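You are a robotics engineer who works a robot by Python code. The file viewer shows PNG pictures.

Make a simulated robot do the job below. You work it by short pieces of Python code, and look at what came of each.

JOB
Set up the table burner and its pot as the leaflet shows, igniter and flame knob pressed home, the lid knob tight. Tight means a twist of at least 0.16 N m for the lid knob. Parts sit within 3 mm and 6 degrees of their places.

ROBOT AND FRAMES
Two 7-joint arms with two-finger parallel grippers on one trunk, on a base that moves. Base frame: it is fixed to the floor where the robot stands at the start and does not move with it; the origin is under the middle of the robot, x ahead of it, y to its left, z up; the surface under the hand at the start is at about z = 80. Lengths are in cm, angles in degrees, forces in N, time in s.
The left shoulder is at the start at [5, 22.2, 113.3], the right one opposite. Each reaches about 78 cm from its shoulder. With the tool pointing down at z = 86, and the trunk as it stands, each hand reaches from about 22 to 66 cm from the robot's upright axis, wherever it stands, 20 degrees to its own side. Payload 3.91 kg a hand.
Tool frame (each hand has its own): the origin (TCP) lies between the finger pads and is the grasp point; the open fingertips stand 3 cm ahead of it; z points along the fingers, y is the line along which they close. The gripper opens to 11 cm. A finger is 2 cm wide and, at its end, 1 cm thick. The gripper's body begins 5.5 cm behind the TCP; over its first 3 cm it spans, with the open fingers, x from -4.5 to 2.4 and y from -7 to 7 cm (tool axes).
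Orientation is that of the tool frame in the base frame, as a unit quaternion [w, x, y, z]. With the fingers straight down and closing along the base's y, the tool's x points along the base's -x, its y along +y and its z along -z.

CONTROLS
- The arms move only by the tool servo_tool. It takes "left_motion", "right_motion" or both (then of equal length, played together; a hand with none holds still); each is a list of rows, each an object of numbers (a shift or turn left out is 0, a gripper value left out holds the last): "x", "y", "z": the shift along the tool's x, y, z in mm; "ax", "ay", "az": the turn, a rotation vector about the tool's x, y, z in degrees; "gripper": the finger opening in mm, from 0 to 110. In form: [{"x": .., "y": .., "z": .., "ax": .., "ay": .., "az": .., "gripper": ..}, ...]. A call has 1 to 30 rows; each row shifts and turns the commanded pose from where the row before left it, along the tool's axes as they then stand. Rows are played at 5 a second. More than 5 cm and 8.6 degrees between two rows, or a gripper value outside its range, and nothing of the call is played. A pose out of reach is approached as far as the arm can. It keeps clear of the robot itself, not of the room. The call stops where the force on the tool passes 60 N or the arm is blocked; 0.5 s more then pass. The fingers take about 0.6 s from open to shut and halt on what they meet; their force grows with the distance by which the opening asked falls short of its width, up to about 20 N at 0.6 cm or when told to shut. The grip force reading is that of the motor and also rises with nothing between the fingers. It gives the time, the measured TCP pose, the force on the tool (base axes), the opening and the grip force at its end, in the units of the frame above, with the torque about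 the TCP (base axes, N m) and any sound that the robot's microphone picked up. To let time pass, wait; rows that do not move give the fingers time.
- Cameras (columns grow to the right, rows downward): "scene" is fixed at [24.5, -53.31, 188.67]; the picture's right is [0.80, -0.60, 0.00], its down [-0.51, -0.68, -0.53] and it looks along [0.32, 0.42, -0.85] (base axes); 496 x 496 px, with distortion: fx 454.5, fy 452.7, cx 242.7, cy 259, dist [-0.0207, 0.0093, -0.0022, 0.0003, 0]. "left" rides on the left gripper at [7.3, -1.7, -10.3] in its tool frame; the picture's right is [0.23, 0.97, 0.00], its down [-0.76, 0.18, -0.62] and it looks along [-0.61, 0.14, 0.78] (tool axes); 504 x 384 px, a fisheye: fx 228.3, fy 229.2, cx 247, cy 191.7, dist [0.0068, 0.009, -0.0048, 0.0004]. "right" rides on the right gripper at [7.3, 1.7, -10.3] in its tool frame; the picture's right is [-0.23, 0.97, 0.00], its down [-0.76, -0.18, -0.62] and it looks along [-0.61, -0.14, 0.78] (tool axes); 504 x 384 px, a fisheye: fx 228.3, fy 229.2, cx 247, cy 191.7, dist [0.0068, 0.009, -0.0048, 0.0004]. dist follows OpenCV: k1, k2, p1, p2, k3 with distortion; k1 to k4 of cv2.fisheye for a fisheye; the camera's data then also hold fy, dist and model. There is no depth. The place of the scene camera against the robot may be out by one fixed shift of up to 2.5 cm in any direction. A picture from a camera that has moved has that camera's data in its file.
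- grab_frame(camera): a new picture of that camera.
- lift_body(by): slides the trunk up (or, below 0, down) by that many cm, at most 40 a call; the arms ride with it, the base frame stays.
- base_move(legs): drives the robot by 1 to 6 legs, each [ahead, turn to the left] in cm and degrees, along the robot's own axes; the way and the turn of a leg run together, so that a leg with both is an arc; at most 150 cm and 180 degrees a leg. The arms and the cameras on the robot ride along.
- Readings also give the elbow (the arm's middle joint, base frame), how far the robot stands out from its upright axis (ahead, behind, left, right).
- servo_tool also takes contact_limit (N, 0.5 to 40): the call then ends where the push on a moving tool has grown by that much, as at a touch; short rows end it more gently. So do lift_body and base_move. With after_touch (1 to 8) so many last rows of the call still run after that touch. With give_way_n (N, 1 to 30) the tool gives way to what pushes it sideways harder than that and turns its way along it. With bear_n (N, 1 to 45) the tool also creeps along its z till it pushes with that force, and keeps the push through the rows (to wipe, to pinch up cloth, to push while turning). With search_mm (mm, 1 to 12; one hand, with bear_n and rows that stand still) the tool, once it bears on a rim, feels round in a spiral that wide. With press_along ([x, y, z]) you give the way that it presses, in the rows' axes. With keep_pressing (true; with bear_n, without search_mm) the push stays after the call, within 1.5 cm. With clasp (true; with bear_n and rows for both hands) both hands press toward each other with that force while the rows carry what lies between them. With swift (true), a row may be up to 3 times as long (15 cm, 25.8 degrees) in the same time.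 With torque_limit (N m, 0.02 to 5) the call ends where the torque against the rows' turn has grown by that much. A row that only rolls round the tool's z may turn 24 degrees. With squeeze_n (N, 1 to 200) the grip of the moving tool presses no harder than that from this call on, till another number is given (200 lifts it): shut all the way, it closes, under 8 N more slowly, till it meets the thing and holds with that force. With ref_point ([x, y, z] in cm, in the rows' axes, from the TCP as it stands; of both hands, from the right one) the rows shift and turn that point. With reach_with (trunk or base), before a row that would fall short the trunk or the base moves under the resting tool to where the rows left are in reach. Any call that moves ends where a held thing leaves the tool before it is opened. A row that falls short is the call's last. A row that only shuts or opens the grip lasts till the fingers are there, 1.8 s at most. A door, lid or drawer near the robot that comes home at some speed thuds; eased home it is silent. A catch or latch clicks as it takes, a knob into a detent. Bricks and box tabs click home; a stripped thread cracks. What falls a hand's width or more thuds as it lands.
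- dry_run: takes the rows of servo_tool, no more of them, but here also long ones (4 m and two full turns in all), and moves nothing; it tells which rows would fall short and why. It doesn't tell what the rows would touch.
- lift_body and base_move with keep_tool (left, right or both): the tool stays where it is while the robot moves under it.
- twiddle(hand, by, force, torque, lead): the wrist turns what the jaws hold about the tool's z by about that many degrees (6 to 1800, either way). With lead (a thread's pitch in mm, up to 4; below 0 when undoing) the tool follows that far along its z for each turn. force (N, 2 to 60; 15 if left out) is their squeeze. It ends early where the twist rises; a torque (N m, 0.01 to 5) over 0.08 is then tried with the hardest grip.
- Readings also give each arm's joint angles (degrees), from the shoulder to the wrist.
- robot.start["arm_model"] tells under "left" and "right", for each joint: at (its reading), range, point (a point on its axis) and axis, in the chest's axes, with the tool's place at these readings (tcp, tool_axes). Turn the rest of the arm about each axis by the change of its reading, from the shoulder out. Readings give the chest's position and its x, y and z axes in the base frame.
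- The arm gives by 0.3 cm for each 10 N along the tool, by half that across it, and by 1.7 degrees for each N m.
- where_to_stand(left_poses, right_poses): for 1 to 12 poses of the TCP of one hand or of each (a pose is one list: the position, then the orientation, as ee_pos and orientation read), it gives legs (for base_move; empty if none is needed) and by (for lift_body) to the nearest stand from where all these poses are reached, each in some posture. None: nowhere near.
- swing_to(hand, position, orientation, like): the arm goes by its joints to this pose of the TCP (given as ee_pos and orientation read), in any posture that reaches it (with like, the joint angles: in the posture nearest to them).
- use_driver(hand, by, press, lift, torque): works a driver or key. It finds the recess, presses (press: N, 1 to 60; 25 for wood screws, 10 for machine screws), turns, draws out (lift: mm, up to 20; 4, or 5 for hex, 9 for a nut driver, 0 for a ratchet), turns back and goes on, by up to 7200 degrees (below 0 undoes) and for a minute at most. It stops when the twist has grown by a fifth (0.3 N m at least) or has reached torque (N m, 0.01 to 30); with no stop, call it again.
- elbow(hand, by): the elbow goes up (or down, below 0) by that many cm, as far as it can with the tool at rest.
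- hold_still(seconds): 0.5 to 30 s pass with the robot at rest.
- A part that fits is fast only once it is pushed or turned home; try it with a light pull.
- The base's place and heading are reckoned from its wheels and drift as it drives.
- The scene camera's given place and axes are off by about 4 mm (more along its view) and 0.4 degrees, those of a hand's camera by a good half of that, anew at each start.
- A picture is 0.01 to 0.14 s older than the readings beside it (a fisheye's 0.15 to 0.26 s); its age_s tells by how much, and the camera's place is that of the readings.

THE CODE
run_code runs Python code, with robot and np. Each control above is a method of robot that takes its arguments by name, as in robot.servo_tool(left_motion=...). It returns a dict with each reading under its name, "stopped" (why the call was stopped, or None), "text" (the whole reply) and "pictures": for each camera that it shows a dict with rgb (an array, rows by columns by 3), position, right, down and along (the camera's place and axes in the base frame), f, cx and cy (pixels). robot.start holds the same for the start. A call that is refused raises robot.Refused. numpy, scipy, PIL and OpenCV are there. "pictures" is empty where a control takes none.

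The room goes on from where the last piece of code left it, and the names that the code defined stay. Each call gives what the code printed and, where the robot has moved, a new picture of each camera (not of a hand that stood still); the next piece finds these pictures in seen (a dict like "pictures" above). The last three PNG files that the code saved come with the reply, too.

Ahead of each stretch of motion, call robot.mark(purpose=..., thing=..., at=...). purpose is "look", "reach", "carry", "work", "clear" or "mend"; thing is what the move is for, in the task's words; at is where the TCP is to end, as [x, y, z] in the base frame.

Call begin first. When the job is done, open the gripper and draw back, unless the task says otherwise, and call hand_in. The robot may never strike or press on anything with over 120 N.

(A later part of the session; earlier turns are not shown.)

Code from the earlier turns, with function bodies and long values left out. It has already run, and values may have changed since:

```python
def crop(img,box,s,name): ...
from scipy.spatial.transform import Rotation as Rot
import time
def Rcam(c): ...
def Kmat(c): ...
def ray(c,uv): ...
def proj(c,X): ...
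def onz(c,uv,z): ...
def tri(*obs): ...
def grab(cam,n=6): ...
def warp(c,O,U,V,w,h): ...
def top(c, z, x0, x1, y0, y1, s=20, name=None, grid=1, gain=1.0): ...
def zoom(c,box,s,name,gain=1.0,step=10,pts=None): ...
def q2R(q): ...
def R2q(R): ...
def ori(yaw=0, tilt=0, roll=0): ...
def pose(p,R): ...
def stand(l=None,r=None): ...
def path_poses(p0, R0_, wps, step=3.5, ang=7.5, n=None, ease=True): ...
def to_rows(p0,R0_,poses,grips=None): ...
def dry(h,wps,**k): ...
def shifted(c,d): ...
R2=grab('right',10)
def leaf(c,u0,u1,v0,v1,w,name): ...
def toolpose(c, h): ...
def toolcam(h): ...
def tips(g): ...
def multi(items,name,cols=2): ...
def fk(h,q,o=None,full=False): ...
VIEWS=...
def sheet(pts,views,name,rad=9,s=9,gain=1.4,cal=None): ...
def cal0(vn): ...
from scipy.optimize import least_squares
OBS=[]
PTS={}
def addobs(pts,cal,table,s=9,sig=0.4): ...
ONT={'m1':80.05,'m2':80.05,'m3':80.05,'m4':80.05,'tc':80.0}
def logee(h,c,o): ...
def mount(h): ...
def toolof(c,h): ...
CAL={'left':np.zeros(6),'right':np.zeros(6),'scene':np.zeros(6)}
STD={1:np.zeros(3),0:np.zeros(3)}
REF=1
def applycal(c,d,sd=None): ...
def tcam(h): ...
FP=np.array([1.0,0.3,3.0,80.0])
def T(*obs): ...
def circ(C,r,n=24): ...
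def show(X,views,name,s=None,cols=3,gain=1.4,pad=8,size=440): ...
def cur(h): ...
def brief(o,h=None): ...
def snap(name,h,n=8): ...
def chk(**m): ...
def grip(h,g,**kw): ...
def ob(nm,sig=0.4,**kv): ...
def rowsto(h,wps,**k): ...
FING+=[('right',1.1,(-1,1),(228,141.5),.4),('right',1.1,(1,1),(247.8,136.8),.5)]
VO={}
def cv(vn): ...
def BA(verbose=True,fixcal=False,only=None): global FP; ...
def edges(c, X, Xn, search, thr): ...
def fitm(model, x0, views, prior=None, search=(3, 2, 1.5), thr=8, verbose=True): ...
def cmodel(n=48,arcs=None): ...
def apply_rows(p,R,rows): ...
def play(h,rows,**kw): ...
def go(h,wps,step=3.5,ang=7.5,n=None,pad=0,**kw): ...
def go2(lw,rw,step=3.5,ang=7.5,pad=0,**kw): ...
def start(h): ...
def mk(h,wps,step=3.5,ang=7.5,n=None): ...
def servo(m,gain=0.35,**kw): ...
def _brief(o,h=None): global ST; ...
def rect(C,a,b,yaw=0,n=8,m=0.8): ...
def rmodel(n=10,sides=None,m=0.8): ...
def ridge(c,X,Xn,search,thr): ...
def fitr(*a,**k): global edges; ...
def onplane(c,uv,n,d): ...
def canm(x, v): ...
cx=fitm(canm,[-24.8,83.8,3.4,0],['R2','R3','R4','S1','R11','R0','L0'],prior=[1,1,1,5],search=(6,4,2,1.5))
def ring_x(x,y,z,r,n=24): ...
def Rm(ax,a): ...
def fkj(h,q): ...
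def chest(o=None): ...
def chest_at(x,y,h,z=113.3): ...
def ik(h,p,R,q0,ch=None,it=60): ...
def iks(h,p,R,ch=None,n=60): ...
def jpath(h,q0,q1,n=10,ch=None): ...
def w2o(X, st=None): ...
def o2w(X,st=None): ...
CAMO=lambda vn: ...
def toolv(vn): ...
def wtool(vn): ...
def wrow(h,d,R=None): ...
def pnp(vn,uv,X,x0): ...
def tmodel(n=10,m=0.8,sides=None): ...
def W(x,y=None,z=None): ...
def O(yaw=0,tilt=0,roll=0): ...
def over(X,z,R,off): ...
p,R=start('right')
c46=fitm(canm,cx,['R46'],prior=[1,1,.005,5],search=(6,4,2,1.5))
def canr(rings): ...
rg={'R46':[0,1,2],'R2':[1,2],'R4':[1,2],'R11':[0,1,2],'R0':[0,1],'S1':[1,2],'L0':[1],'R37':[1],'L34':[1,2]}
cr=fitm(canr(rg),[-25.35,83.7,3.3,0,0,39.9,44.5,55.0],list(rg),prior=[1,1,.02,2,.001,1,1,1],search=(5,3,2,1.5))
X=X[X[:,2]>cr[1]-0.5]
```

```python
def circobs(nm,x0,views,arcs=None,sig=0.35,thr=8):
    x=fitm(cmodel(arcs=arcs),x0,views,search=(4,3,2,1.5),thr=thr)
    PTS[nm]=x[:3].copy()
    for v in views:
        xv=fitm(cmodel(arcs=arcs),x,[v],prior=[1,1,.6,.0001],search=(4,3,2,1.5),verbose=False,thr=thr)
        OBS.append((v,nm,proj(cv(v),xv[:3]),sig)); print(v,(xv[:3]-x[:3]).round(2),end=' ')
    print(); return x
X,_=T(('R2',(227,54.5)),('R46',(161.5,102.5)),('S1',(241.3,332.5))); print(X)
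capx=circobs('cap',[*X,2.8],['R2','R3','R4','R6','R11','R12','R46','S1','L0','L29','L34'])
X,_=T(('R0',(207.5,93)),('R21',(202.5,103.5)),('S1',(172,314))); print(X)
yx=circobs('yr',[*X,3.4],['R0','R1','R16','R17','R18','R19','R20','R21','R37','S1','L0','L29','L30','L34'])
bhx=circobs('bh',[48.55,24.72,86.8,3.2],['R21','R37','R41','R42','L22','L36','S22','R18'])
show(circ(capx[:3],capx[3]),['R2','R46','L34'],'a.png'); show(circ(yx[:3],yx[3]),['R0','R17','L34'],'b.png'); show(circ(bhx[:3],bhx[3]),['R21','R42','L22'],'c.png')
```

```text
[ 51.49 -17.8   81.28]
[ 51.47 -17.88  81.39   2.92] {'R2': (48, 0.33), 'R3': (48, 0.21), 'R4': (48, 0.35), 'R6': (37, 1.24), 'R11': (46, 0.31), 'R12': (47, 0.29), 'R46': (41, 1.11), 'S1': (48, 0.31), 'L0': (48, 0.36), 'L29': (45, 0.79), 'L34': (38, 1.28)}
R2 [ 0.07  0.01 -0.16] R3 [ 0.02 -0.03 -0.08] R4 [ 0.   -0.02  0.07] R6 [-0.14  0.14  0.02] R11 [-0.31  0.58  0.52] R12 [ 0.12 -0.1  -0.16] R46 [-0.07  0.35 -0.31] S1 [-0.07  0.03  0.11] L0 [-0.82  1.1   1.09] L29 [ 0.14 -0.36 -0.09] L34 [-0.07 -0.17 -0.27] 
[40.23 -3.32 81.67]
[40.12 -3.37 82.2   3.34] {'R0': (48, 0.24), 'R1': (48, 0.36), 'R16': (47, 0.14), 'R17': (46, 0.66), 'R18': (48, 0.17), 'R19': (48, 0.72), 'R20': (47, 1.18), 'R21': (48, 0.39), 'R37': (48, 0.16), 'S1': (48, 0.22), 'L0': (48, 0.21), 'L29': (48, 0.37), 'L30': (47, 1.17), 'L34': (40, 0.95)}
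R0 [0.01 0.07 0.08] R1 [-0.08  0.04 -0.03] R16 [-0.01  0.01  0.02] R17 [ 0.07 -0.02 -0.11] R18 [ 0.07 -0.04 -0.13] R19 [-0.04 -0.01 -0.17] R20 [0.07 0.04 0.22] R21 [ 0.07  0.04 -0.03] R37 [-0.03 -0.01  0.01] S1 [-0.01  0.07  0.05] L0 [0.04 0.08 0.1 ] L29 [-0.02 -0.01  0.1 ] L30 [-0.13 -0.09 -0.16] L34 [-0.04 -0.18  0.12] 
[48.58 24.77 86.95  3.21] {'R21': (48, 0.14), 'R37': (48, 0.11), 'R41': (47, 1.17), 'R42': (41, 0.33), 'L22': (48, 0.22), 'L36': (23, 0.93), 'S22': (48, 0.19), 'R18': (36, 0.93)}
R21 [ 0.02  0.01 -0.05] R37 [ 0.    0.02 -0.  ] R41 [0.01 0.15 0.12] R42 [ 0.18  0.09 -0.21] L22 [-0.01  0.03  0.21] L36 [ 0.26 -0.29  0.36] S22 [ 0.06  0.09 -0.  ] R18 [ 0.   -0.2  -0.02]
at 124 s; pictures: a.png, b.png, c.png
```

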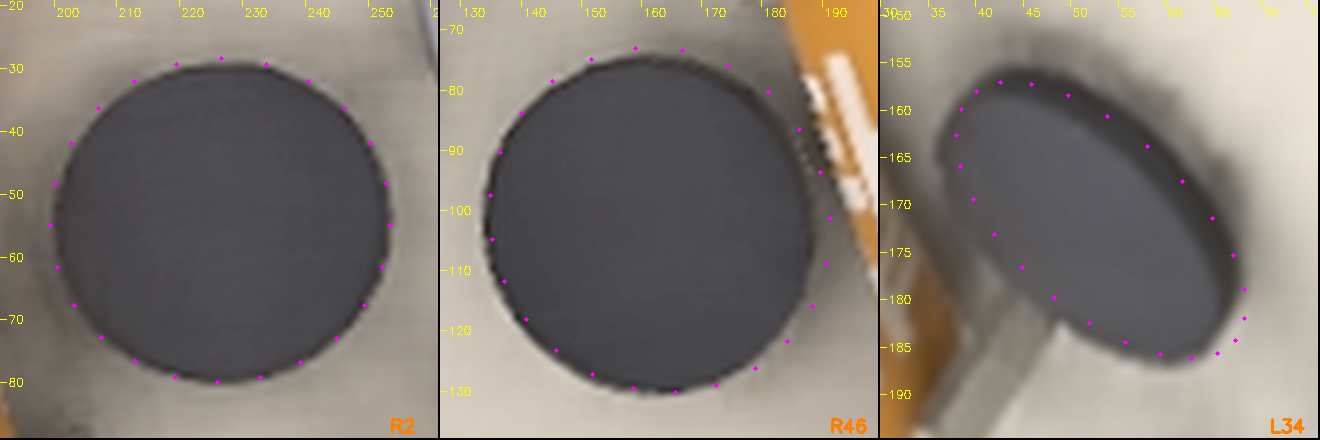

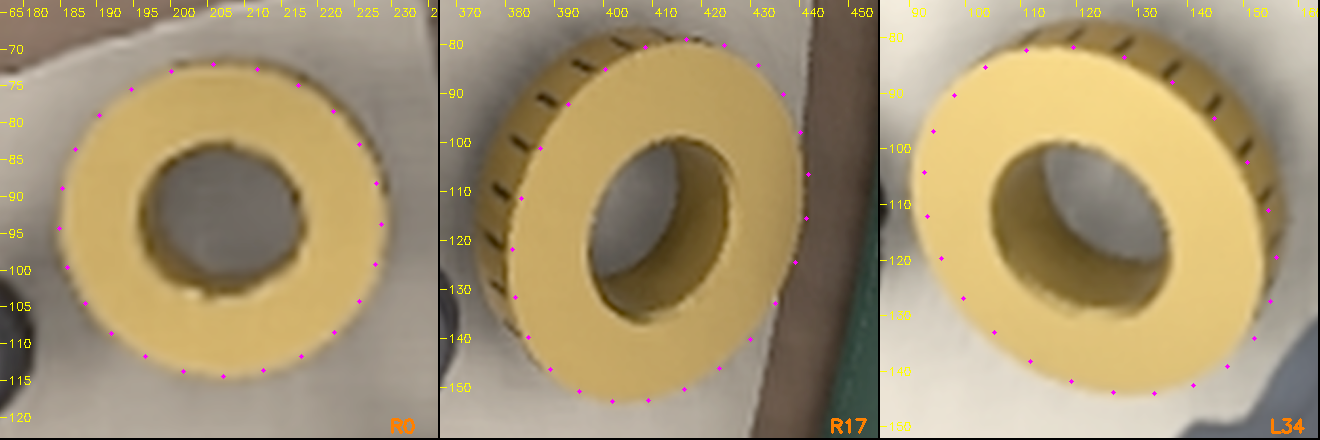

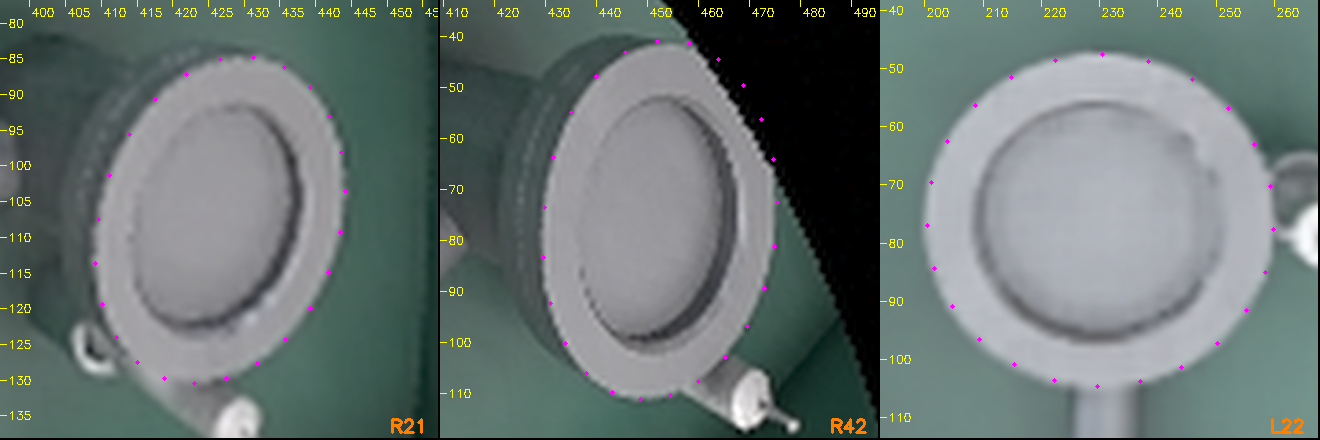

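```python
OBS[:]=[o_ for o_ in OBS if not (o_[1]=='cap' and o_[0] in ('R11','L0','L29','L34','R12')) and not (o_[1]=='bh' and o_[0] in ('L36',))]
ob('hold',R46=(133.8,29.2),R6=(242.4,119.3),S36=(267.3,316.3)); ob('m4',R46=(299.7,193.7)); ob('m1',L29=(187.5,3.3),L30=(185.5,59.7),L34=(179.3,69),R16=(409,57),R17=(442.5,66),R18=(178.3,98.3))
ob('m4',R16=(130.3,112),R17=(106.5,130))
ONT.update(m1=80.1,m2=80.1,m3=80.1,m4=80.1)
def BA(verbose=True,fixcal=False):
    global FP
    names=list(PTS); sts=[s for s in STD if s!=REF]; hs=['left','right','scene']
    byv={}
    for vn,nm,uv,sg in OBS: byv.setdefault(vn,[]).append((names.index(nm),uv,sg))
    byv={k:(np.array([a[0] for a in v]),np.array([a[1] for a in v]),np.array([a[2] for a in v])) for k,v in byv.items()}
    vs=[v for v in byv if VIEWS[v][1]!='scene']
    x0=np.concatenate([CAL[h] for h in hs]+[FP]+[STD[s] for s in sts]+[VO.get(v,np.zeros(6)) for v in vs]+[PTS[n] for n in names]); c0=x0[:22].copy()
    P0=np.array([PTS[n] for n in names]); mts={h:mount(h) for h in hs[:2]}; i1=22+3*len(sts); i2=i1+6*len(vs)
    def un(x):
        for i,h in enumerate(hs): CAL[h]=x[6*i:6*i+6].copy()
        for i,s in enumerate(sts): STD[s]=x[22+3*i:25+3*i].copy()
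        for i,v in enumerate(vs): VO[v]=x[i1+6*i:i1+6*i+6].copy()
        return x[18:22],x[i2:].reshape(-1,3)
    cache={}
    def f(x):
        fp,P=un(x); r=[]
        for vn,(ix,uv,sg) in byv.items():
            _,h,st=VIEWS[vn]; key=(CAL[h].tobytes(),STD[st].tobytes() if h!='scene' else 0,VO[vn].tobytes() if vn in VO else 0,P[ix].tobytes())
            if (vn,key) not in cache: cache[(vn,key)]=((proj(cv(vn),P[ix])-uv)/sg[:,None]).ravel()
            r.append(cache[(vn,key)])
        key=x[:22].tobytes()
        if key not in cache:
            tc={}
            for h in hs[:2]:
                c=dict(R2); c['position']=mts[h][0]; c['right'],c['down'],c['along']=mts[h][1].as_matrix().T; tc[h]=applycal(c,CAL[h])
            cache[key]=np.concatenate([(proj(tc[h],np.array([sx*fp[0],sy*(g+fp[1])/2,fp[2]]))-uv)/sg for h,g,(sy,sx),uv,sg in FING])
        r.append(cache[key])
        for h in hs[:2]: r.append(CAL[h]/[.25,.25,.4,.25,.25,.25])
        r.append(CAL['scene']/[1.5,1.5,1.5,.4,.4,.4]); r.append((fp-[1,.3,3,80])/[.1,.2,.1,.04])
        r.append([(P[names.index(n)][2]-fp[3]-(z-80))/0.06 for n,z in ONT.items() if n in names])
        r.append(((P-P0)/20).ravel()); r.append((x[i1:i2].reshape(-1,6)/[.09,.09,.09,.1,.1,.1]).ravel())
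        if fixcal: r.append((x[:22]-c0)*1000)
        return np.concatenate(r)
    s=least_squares(f,x0,loss='soft_l1',f_scale=1.5,max_nfev=10); fp,P=un(s.x); FP=fp.copy()
    for n,p in zip(names,P): PTS[n]=p.copy()
    if verbose:
        sd=np.sqrt(np.diag(np.linalg.inv(s.jac.T@s.jac)))
        print('rms',np.sqrt(np.mean(s.fun[:2*len(OBS)]**2)).round(2),'FP',FP.round(2),sd[18:22].round(2),'vo',np.std([VO[v] for v in vs],0).round(2))
        for i,h in enumerate(hs): print(h,CAL[h].round(2),sd[6*i:6*i+6].round(2))
        print({k:v.round(2).tolist() for k,v in STD.items()})
        print('bad',[(vn,nm,(proj(cv(vn),PTS[nm])-uv).round(1).tolist()) for vn,nm,uv,sg in OBS if np.linalg.norm(proj(cv(vn),PTS[nm])-uv)>2.5*sg])
t=time.time(); BA(); print(time.time()-t,{k:v.round(2).tolist() for k,v in PTS.items()}); print(VO['R46'])
cr=fitm(canr(rg),[-25.35,83.5,3.3,0,0,40.0,44.8,55.1],list(rg),prior=[1,1,.02,2,.001,1,1,1],search=(5,3,2,1.5))
noz,_=T(('R2',(181.5,142.5)),('R3',(178.5,140.5)),('R4',(171,200)),('S1',(286,333.3))); print(noz)
X=np.vstack([ring_x(cr[5+k],*cr[:3],n=36) for k in range(3)]+[[noz]]); X=X[X[:,2]>cr[1]-0.5]
show(X,['R46','R2','R11','R0','S1','R17'],'a.png',pad=8)
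```

```text
rms 0.65 FP [ 0.94  0.19  3.07 80.11] [0.02 0.03 0.08 0.09] vo [0.06 0.06 0.06 0.03 0.04 0.04]
left [-0.17 -0.19  0.27 -0.01  0.48  0.07] [0.04 0.06 0.07 0.13 0.11 0.08]
right [0.23 0.19 0.54 0.27 0.31 0.01] [0.03 0.06 0.08 0.14 0.1  0.08]
scene [ 0.67  0.33  1.4  -0.03 -0.06 -0.21] [0.43 0.4  0.29 0.18 0.2  0.12]
{1: [0.0, 0.0, 0.0], 0: [-0.07, 0.54, -0.03], 2: [0.42, 0.09, 0.02], 3: [0.31, -0.04, -0.24]}
bad [('R0', 'm2', [0.4, -1.1]), ('S1', 'v2', [-0.2, -1.0]), ('S36', 'hold', [-0.8, -0.6])]
3.5910608768463135 {'m1': [35.94, 1.6, 80.24], 'm2': [62.86, 1.7, 80.33], 'm3': [62.96, -29.8, 80.25], 'm4': [36.13, -29.79, 80.18], 'pin': [48.54, 24.74, 82.72], 'sock': [52.67, 24.75, 82.87], 'f1': [47.26, 15.1, 83.29], 'f2': [49.81, 15.05, 83.31], 'BR': [61.64, 4.21, 86.89], 'tc': [32.64, 80.08, 80.12], 'ph': [92.05, 52.46, 80.69], 'lf': [80.31, 41.68, 80.3], 'BL': [61.53, 37.35, 86.97], 'FR': [35.52, 4.19, 86.9], 'igtip': [59.08, -18.25, 88.31], 'igtop': [59.07, -18.27, 87.11], 'v1': [38.11, -19.91, 85.99], 'v2': [38.11, -15.79, 85.87], 'v3': [40.84, -15.78, 85.98], 'v4': [40.9, -19.9, 86.06], 'vs': [39.51, -17.86, 87.92], 'stem': [38.44, 8.21, 88.54], 'cap': [51.46, -17.85, 81.46], 'yr': [40.15, -3.32, 82.17], 'bh': [48.63, 24.77, 86.93], 'hold': [59.07, -18.31, 82.34]}
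[ 0.09935082  0.06119914 -0.1591749  -0.04041412  0.02079061  0.05595327]
[-25.29  83.71   3.18   0.13   0.    40.07  44.86  55.18] {'R46': (38, 0.62), 'R2': (30, 0.13), 'R4': (30, 0.43), 'R11': (39, 0.18), 'R0': (30, 0.35), 'S1': (30, 0.19), 'L0': (15, 0.22), 'R37': (14, 0.09), 'L34': (20, 0.45)}
[ 59.46 -25.31  83.85]
at 124 s; pictures: a.png
```

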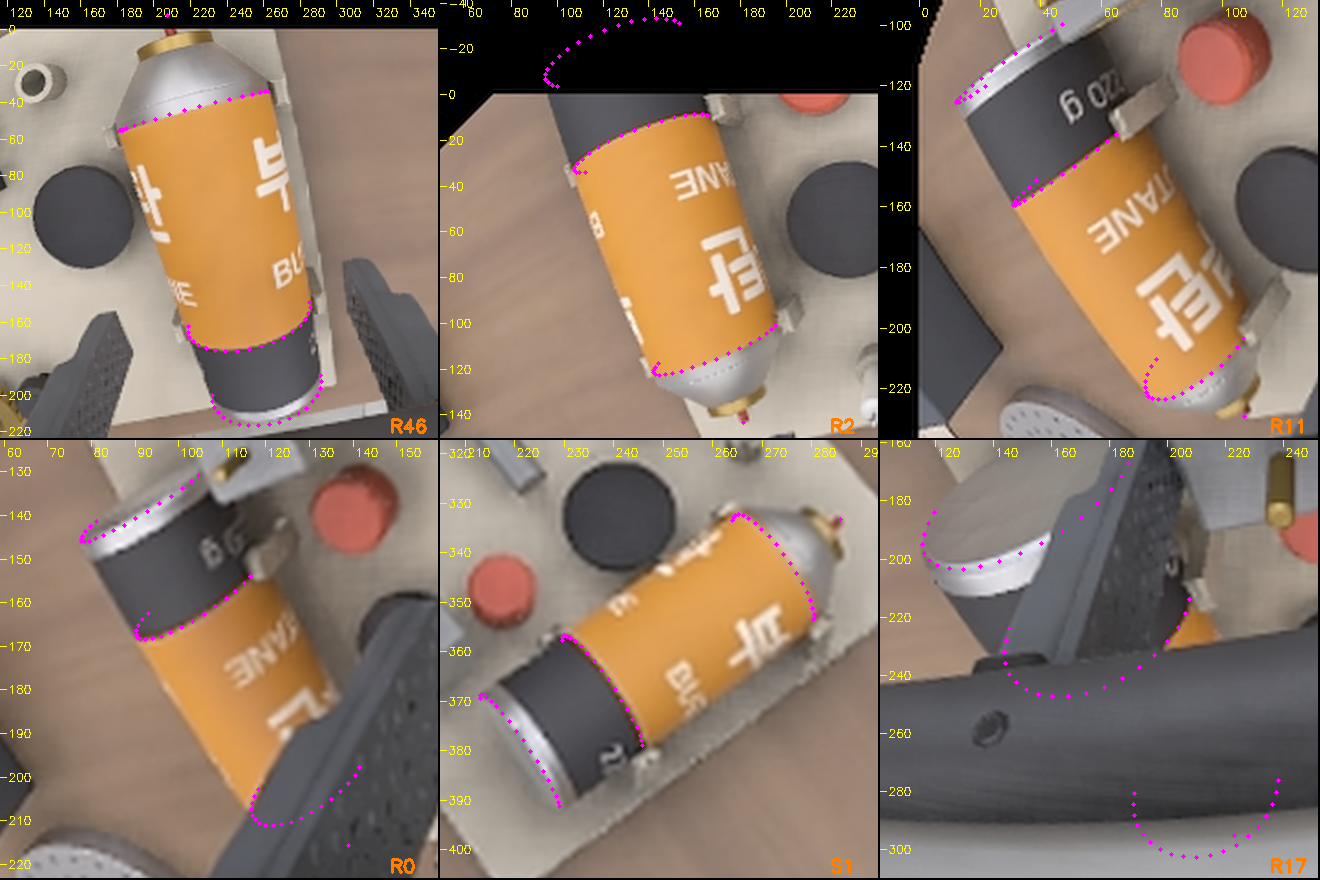

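```python
o=go('right',[(W(48.6,-25.32,90),O(-180)),(W(48.6,-25.32,87.6),O(-180))],step=1.3,pad=1)
o=play('right',[{'gripper':0}])
snap('R47','right')
robot.mark(purpose='carry',thing='gas can',at=[52.6,8.2,90.3])
p,R=start('right')
o=go('right',[(p+[0,0,1.2],R)],step=0.4,pad=6)
snap('R48','right')
multi([(VIEWS['R47'][0],(140,0,350,240),3.2,1.3,None),(VIEWS['R48'][0],(140,0,350,240),3.2,1.3,None)],'a.png')
```

```text
t=125.2
 right p=[48.53, -25.45, 87.56] F=[0.3, -0.3, -0.3] M=[-0.02, 0.04, 0.02] gap=8.03 gf=0.0 q=[82.9, 55.1, -92.1, 76.5, -92.2, 81.2, 4.2]
  cam right [ 48.57 -25.34  87.59] [ 0.002 -0.003 -1.   ] -179.8
   err vs cmd [ 0.07 -0.06 -0.01] [-0.15 -0.09 -0.08]
t=126.4
 right p=[48.54, -25.42, 87.56] F=[0.0, 0.3, 0.0] M=[0.0, 0.0, 0.06] gap=6.21 gf=19.9 q=[82.9, 55.2, -92.1, 76.5, -92.2, 81.2, 4.1]
  cam right [ 48.58 -25.32  87.59] [ 0.002 -0.002 -1.   ] -179.8
   err vs cmd [ 0.06 -0.02 -0.01] [-0.06 -0.08 -0.02]
t=128.5
 right p=[48.44, -25.45, 88.7] F=[-0.2, 0.0, -3.6] M=[-0.02, 0.0, 0.03] gap=6.21 gf=20.2 q=[84.1, 55.5, -91.6, 77.0, -91.8, 83.0, 4.2]
  cam right [ 48.39 -25.38  88.69] [-0.001 -0.001 -1.   ] -179.9
   err vs cmd [-0.15 -0.08 -0.1 ] [ 0.02  0.1  -0.08]
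at 129 s; pictures: scene, right, a.png
```

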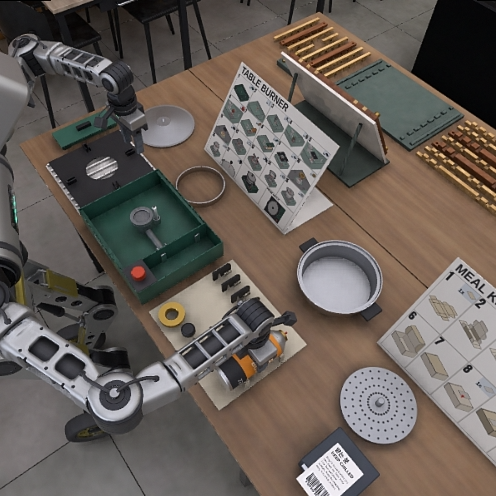

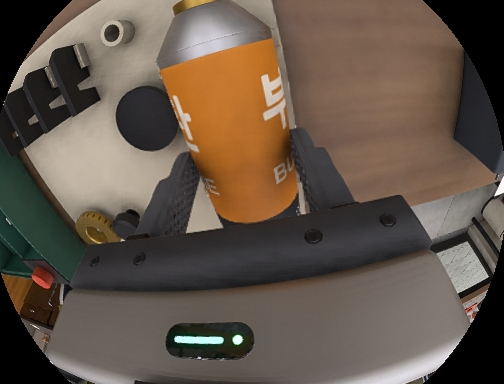

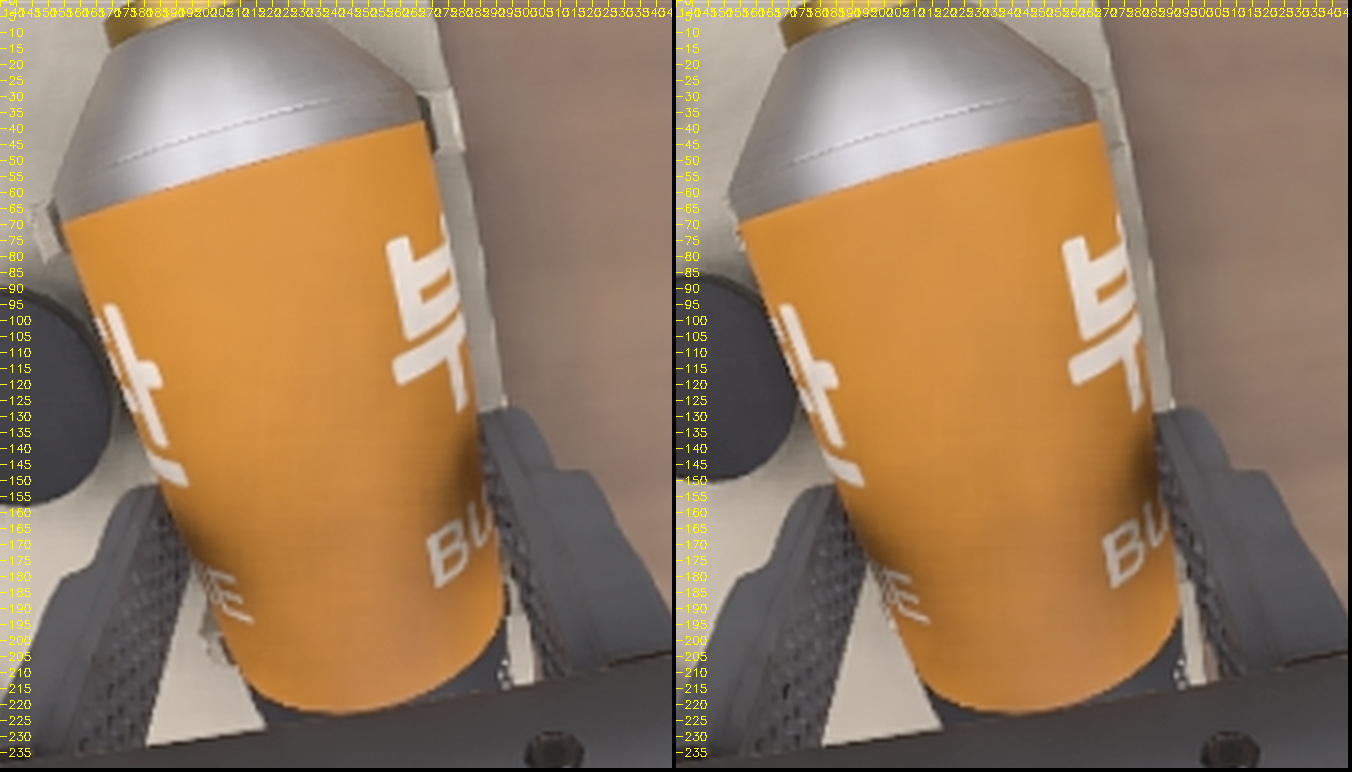

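```python
rg['R47']=[1,2]
c47=fitm(canr(rg),cr,['R47'],prior=[1,1,.001,2,1,.001,.001,.001],search=(5,3,2,1.5))
p,R=wtool('R47'); cb_t=R.inv().apply([cr[5]+c47[4],c47[0],c47[1]]-p); cn_t=R.inv().apply([noz[0]+c47[4],c47[0],c47[1]]-p); print(cb_t,cn_t)
p,R=start('right')
o=go('right',[(p+[0,0,5],R),(W(49,-21,98.5),O(-155)),(W(51,-6,99),O(-80)),(W(52.6,8.2,98),O(0))],step=2.6,ang=7.9)
snap('R49','right'); snap('L49','left'); snap('S49','scene')
zoom(VIEWS['R49'][0],(110,0,380,240),4.6,'a.png',1.5)
```

```text
code77:5: RuntimeWarning: invalid value encountered in arccos
  C=cv(v)['position']; a0=np.arctan2(C[2]-x[1],C[1]-x[0]); d=np.hypot(C[2]-x[1],C[1]-x[0]); h=np.arccos(x[2]/d)*0.85
[-25.4   83.94   3.18   0.28   0.01  40.07  44.86  55.18] {'R47': (30, 0.13)}
[-8.60669804  0.03605489  3.63370855] [10.78050057  0.01879413  3.67038465]
t=134.4
 right p=[52.48, 8.14, 98.17] F=[-0.2, 1.0, -1.6] M=[0.02, 0.02, 0.02] gap=6.21 gf=20.2 q=[93.2, 19.6, -86.6, 90.8, -86.6, 94.5, -126.0]
  cam right [52.5   8.11 98.11] [-0.006  0.003 -1.   ] 0.2
   err vs cmd [ 0.15 -0.16  0.11] [ 0.18  0.32 -0.03]
at 134 s; pictures: scene, right, a.png
```

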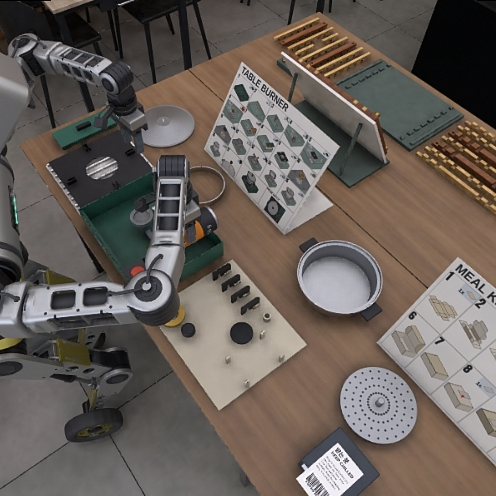

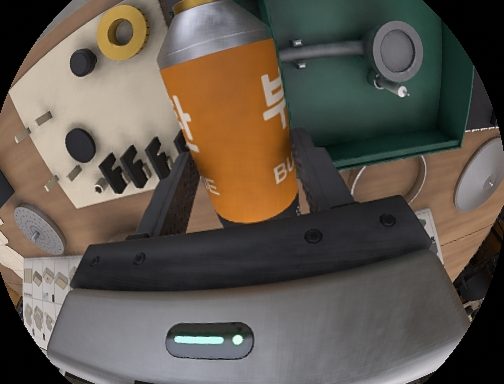

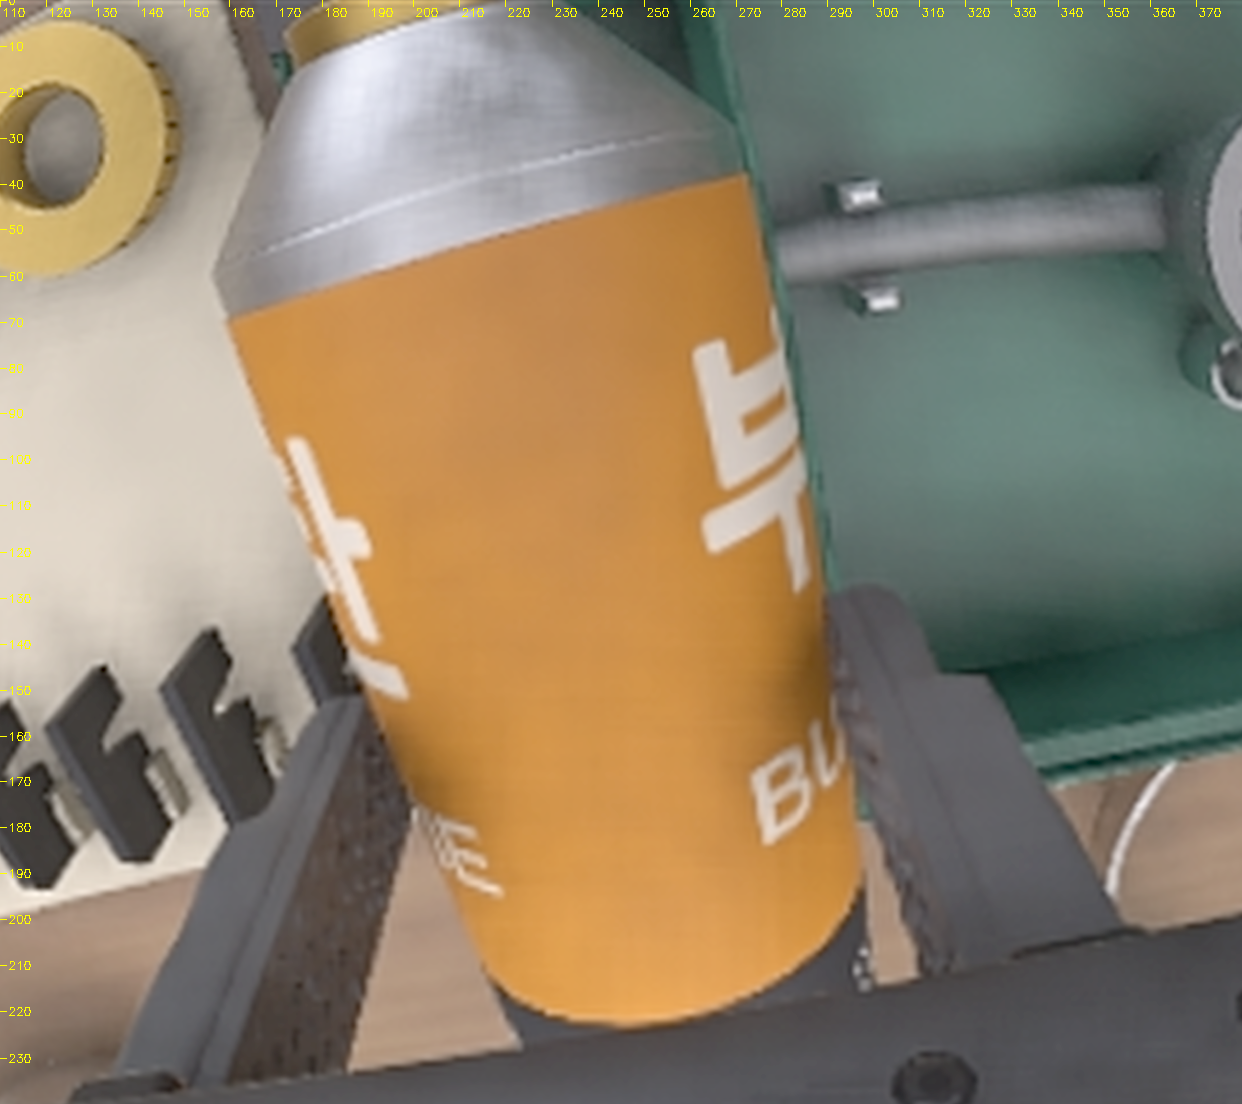

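```python
def cobs(vn,nm,r,arcs=None):
    xv=fitm(cmodel(arcs={vn:arcs} if arcs else None),[*PTS[nm],r],[vn],prior=[1,1,.3,.0001],search=(5,3,2,1.5),verbose=False)
    return proj(cv(vn),xv[:3])
def reloc(vn,keep=True,**pts):
    c0=applycal(VIEWS[vn][0],CAL[VIEWS[vn][1]],STD[VIEWS[vn][2]]); X=np.array([PTS[k] for k in pts]); uv=np.array(list(pts.values()),float)
    s=least_squares(lambda x:np.r_[((proj(applycal(c0,x),X)-uv)/0.45).ravel(),x/[.13,.13,.13,.12,.12,.12]],np.zeros(6),loss='soft_l1',f_scale=1.5)
    VO[vn]=s.x
    if keep:
        OBS[:]=[o_ for o_ in OBS if not(o_[0]==vn and o_[1] in pts)]
        for k,u in pts.items(): OBS.append((vn,k,np.array(u,float),0.5))
    p,R=wtool(vn); y=R.apply([0,1,0]); print('reloc',vn,s.x.round(2),'res',(s.fun[:-6]*0.45).round(1),'tool',p.round(2),R.apply([0,0,1]).round(3),round(np.degrees(np.arctan2(-y[0],y[1])),2)); return p,R
sheet({k:PTS[k] for k in ['BL','f1','f2','hold','m2','m3']},['R49'],'b.png',cal=cv)
p,R=reloc('R49',bh=cobs('R49','bh',3.2),yr=cobs('R49','yr',3.34),f1=(297,42.2),f2=(301.5,65))
print('base',p+R.apply(cb_t),'nozzle',p+R.apply(cn_t))
# bay rim
bay=fitr(rmodel(m=0.85,n=14,sides={'R0':[0,1,2,3],'R1':[0,1,2,3],'S':[0,1,2,3],'R11':[0,1,2,3],'L22':[0,1,2,3],'S22':[0,1,2,3],'L0':[0,1]}),[51.45,8.2,86.95,10.1,4.02,0],['R0','R1','S','R11','L22','S22'],prior=[1,1,1,1,1,3],thr=5)
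show(rect(bay[:3],*bay[3:],n=14)[0],['R1','R11','L22'],'a.png',gain=1.7)
```

```text
reloc R49 [ 0.05 -0.02 -0.01  0.03 -0.13  0.16] res [-0.4  0.4 -0.2 -1.   0.7 -0.2 -0.2  0.3] tool [52.73  8.07 98.11] [-0.006  0.003 -1.   ] -0.23
base [61.31062583  8.08498923 94.42225374] nozzle [41.9236507   8.14623455 94.50323256]
[51.49  8.28 87.03 10.15  4.07  0.07] {'R0': (52, 0.21), 'R1': (56, 0.22), 'S': (55, 0.32), 'R11': (22, 0.23), 'L22': (53, 0.28), 'S22': (55, 0.28)}
at 134 s; pictures: b.png, a.png
```

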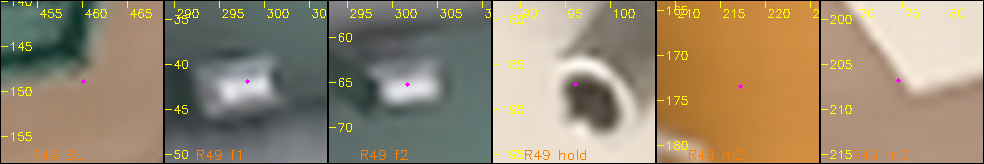

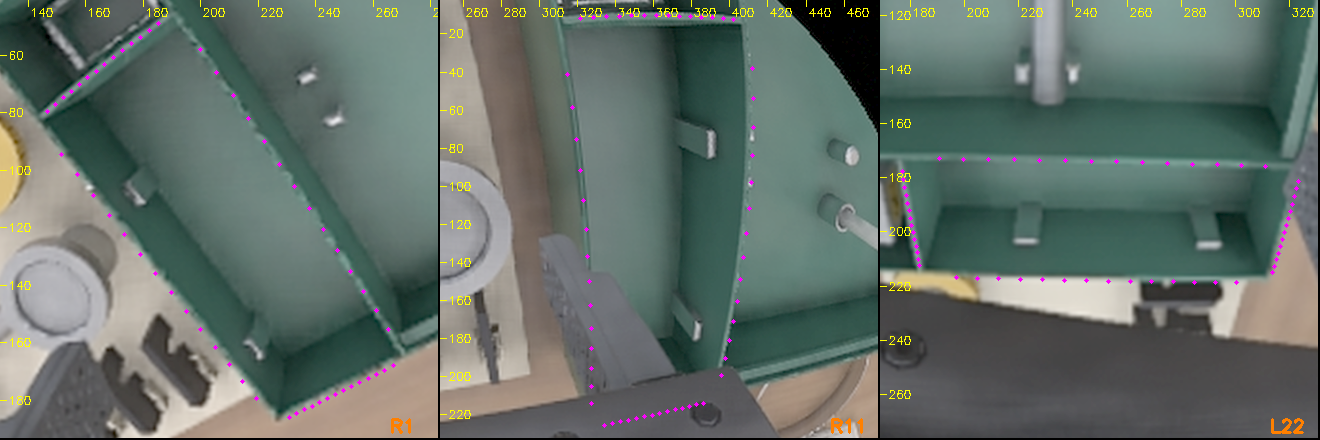

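```python
pc,Rc=start('right'); Rc=Rot.from_rotvec(np.radians([-0.1,-0.2,0.25]))*Rc; tg=pc+[-0.15,0.17,0]
o=go('right',[([tg[0],tg[1],94.7],Rc)],step=1.2,pad=1)
snap('R50','right')
p,R=reloc('R50',bh=cobs('R50','bh',3.2),yr=cobs('R50','yr',3.34)); print('base',p+R.apply(cb_t),'nozzle',p+R.apply(cn_t))
pc,Rc=start('right'); mid=p+R.apply((cb_t+cn_t)/2); d=np.array([51.45,8.27])-mid[:2]; print(d); d*=0.8
o=go('right',[([pc[0]+d[0],pc[1]+d[1],94.2],Rc),([pc[0]+d[0],pc[1]+d[1],89.7],Rc)],step=0.4,contact_limit=4)
snap('R51','right'); snap('L51','left'); snap('S51','scene')
zoom(VIEWS['R51'][0],(110,0,380,240),4,'a.png',1.5); zoom(VIEWS['S51'][0],(120,200,240,310),8,'b.png',1.5)
```

```text
t=135.5
 right p=[52.16, 8.33, 94.81] F=[-0.2, 0.1, -3.1] M=[0.0, -0.02, -0.02] gap=6.21 gf=19.8 q=[90.1, 19.8, -88.8, 92.4, -90.0, 91.3, -125.3]
  cam right [52.27  8.28 94.78] [ 0.003 -0.003 -1.   ] 0.6
   err vs cmd [ 0.02 -0.1   0.08] [-0.11 -0.06  0.13]
reloc R50 [ 0.06 -0.06  0.01  0.01 -0.    0.04] res [-0.   0.1  0.1 -0.1] tool [52.49  8.28 94.74] [ 0.002 -0.002 -1.   ] 0.34
base [61.10750914  8.36151449 91.12526978] nozzle [41.7208926   8.23041697 91.0414513 ]
[ 0.03579913 -0.02596573]
t=139.1
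 right p=[52.18, 8.41, 90.2] F=[0.3, -0.2, -2.9] M=[0.02, 0.0, 0.0] gap=6.21 gf=20.1 q=[85.7, 19.5, -91.7, 91.7, -94.2, 87.0, -125.4]
 | stopped in row 14 (right hand): the force on the tool changed by as much as was asked; the commanded pose now lies on the row's line, as far along as the tool got
  cam right [52.22  8.24 90.21] [ 0.    -0.001 -1.   ] 0.5
at 139 s; pictures: scene, right, a.png, b.png
```

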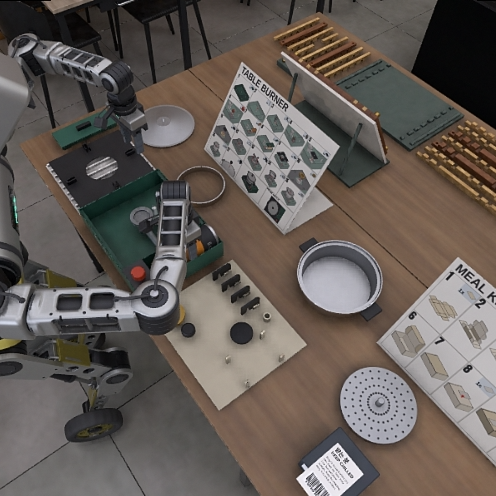

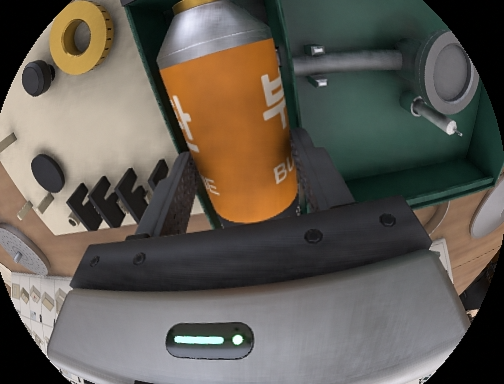

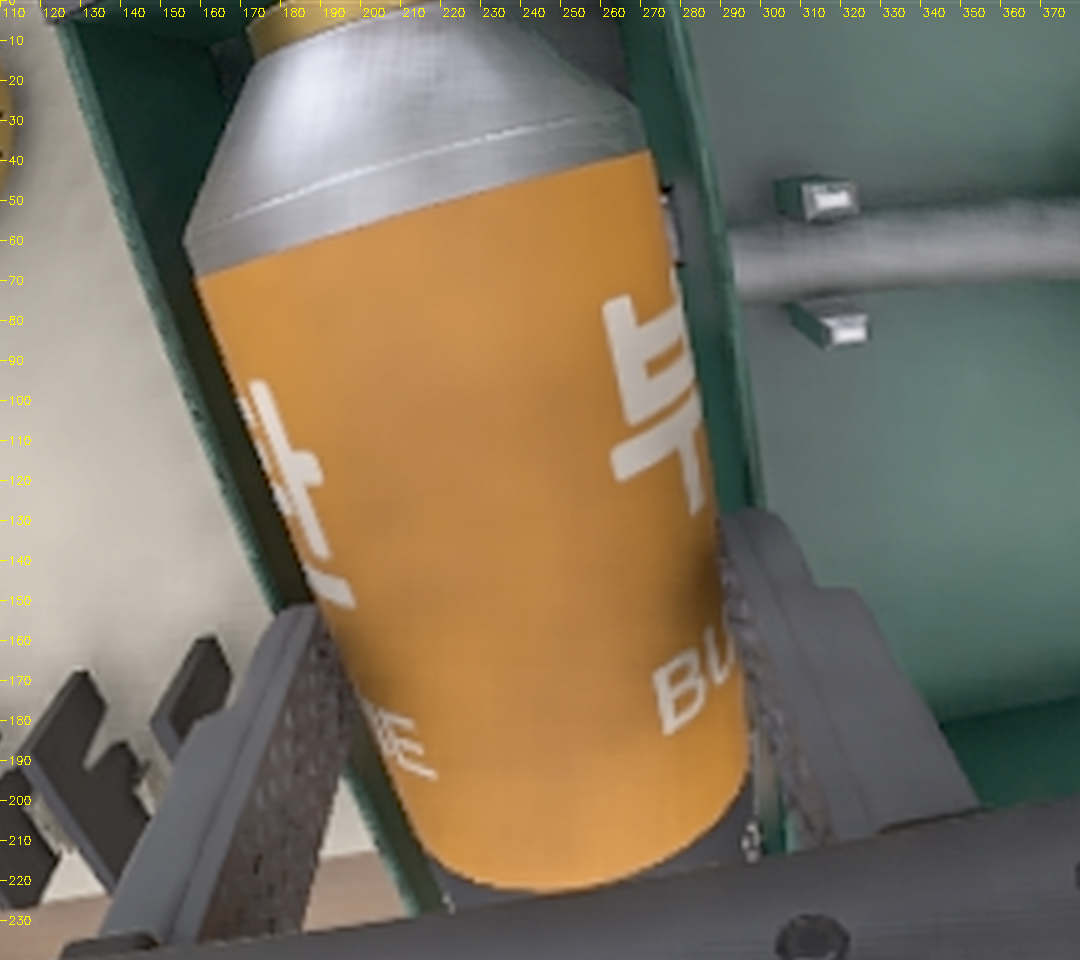

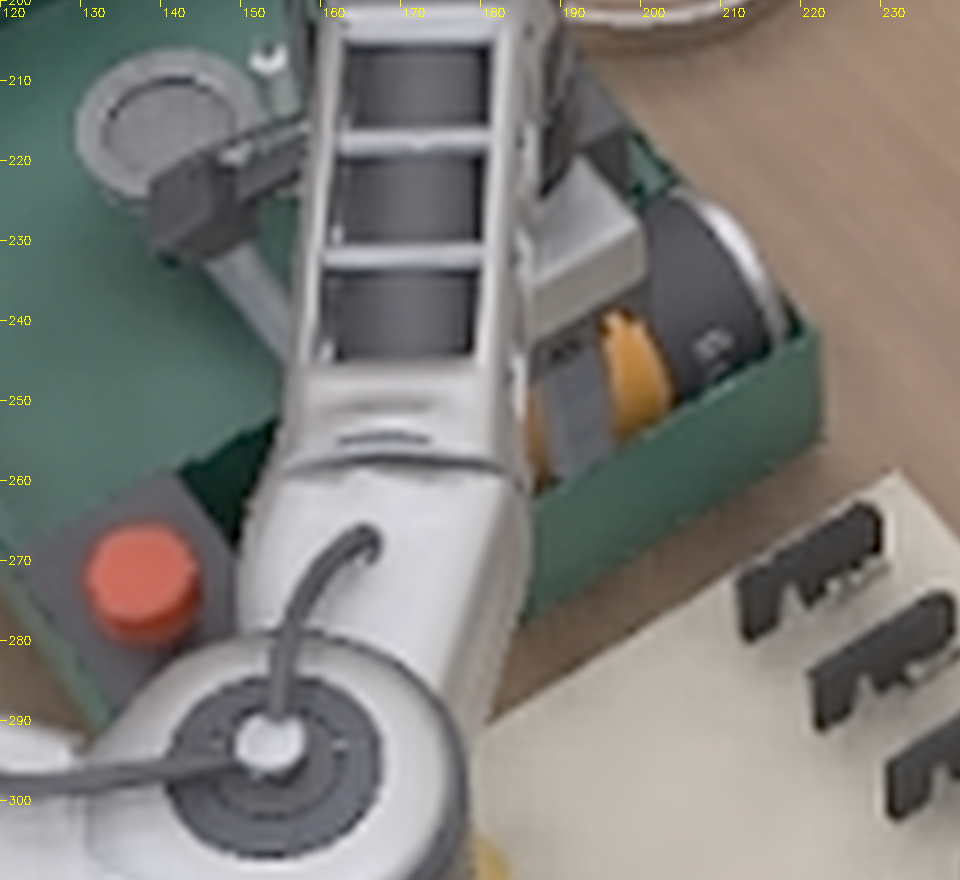

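```python
o=play('right',[{'gripper':68},{'x':0.0},{'x':0.0}])
snap('R52','right'); snap('S52','scene')
zoom(VIEWS['R52'][0],(110,0,380,240),4,'a.png',1.5); zoom(VIEWS['S52'][0],(120,200,240,310),8,'b.png',1.5)
rg['R52']=[1,2]
x0=cr.copy(); x0[:5]=[8.27,83.7,3.18,0,0]; x0[5:]=61.15-(cr[5:]-cr[5])
c52=fitm(canr(rg),x0,['R52'],prior=[1,1,.001,2,1,.001,.001,.001],search=(6,3,2,1.5))
```

```text
t=140.1
 right p=[52.18, 8.41, 90.2] F=[-1.5, -0.7, 0.1] M=[0.03, 0.05, 0.03] gap=6.83 gf=0.1 q=[85.7, 19.5, -91.7, 91.7, -94.2, 87.0, -125.5]
  cam right [52.22  8.24 90.22] [-0.    -0.001 -1.   ] 0.5
   err vs cmd [0.01 0.   0.01] [ 0.    0.01 -0.  ]
[ 8.11 84.37  3.18 -0.2  -0.04 61.15 56.36 46.04] {'R52': (30, 0.14)}
at 140 s; pictures: scene, right, a.png, b.png
```

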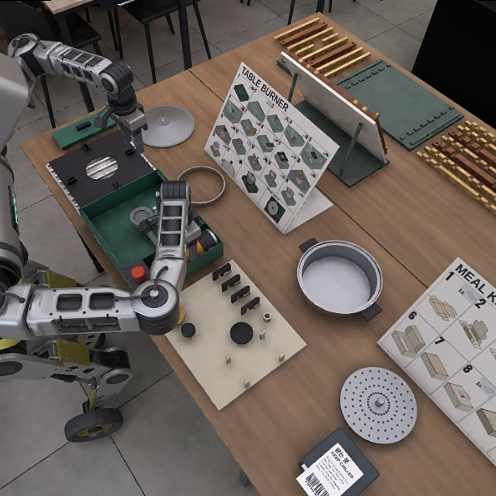

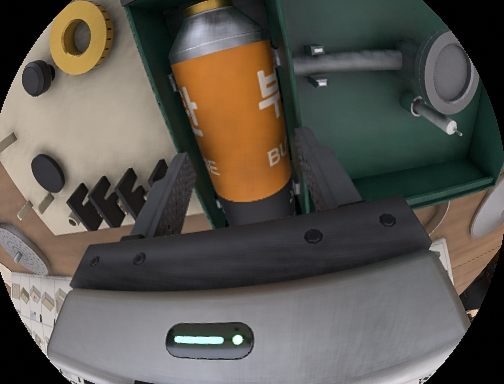

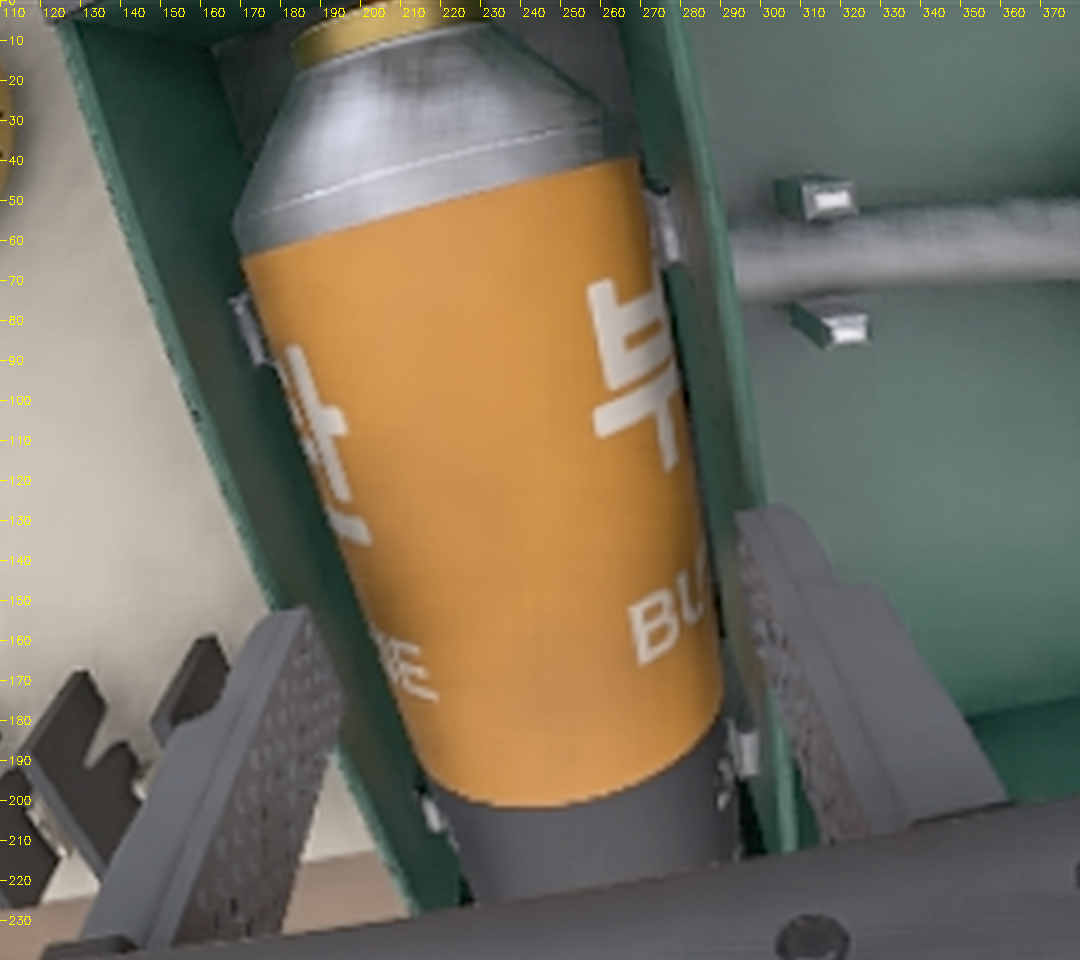

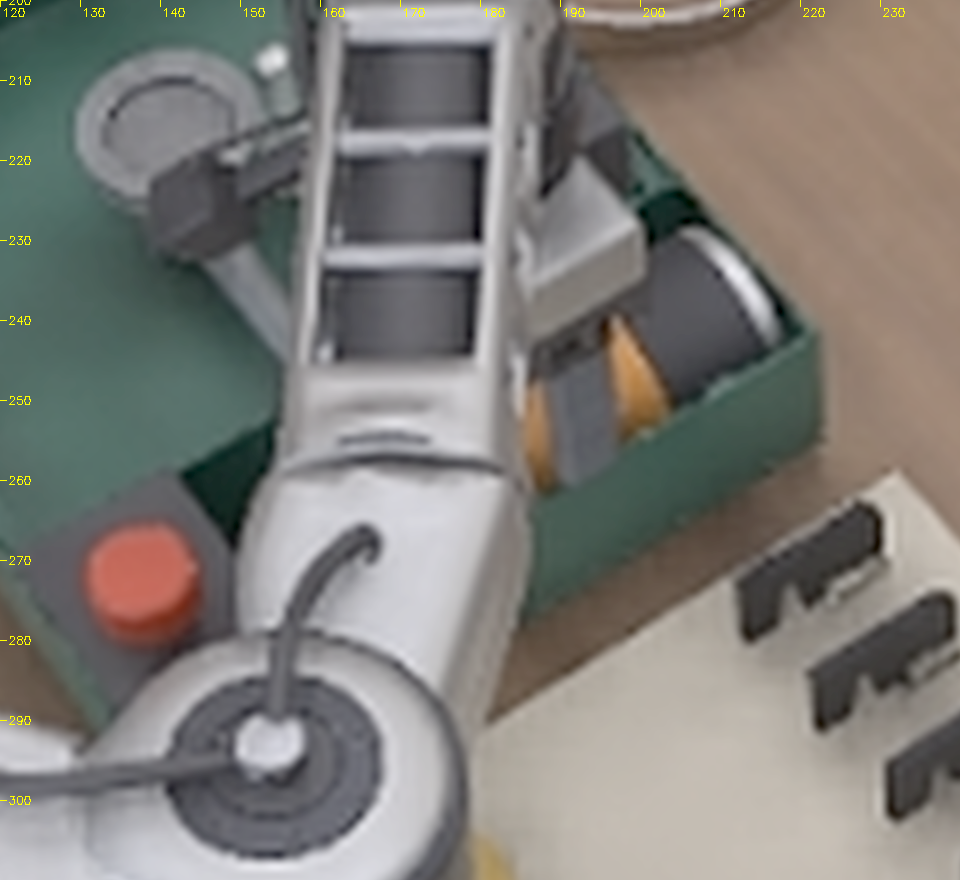

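```python
X=[T(('L4',(341,35.5)),('L37',(444.5,105)),('L1',(393,78))),T(('L4',(395,32)),('L37',(463.5,123.5)),('L1',(422,82))),T(('L4',(353,162)),('L37',(385,196)),('L1',(380,158))),T(('L4',(396,153)),('L37',(405,205)),('L1',(405,157)))]
for a in X: print(a)
C=np.mean([a[0] for a in X],0)
show(rect(C,10,4)[0],['L4','L37','L1','S52','L0','R49'],'a.png',pad=8)
zoom(VIEWS['L4'][0],(120,0,410,210),4.6,'b.png',1.5)
zoom(VIEWS['L37'][0],(240,0,480,215),5,'c.png',1.5)
```

```text
(array([43.06, 68.4 , 81.35]), [0.14, 0.12, 0.25])
(array([42.94, 77.26, 80.78]), [0.38, 0.51, 0.19])
(array([62.77, 68.18, 82.17]), [0.1, 0.12, 0.04])
(array([63.84, 77.67, 80.47]), [0.26, 0.12, 0.21])
at 140 s; pictures: a.png, b.png, c.png
```

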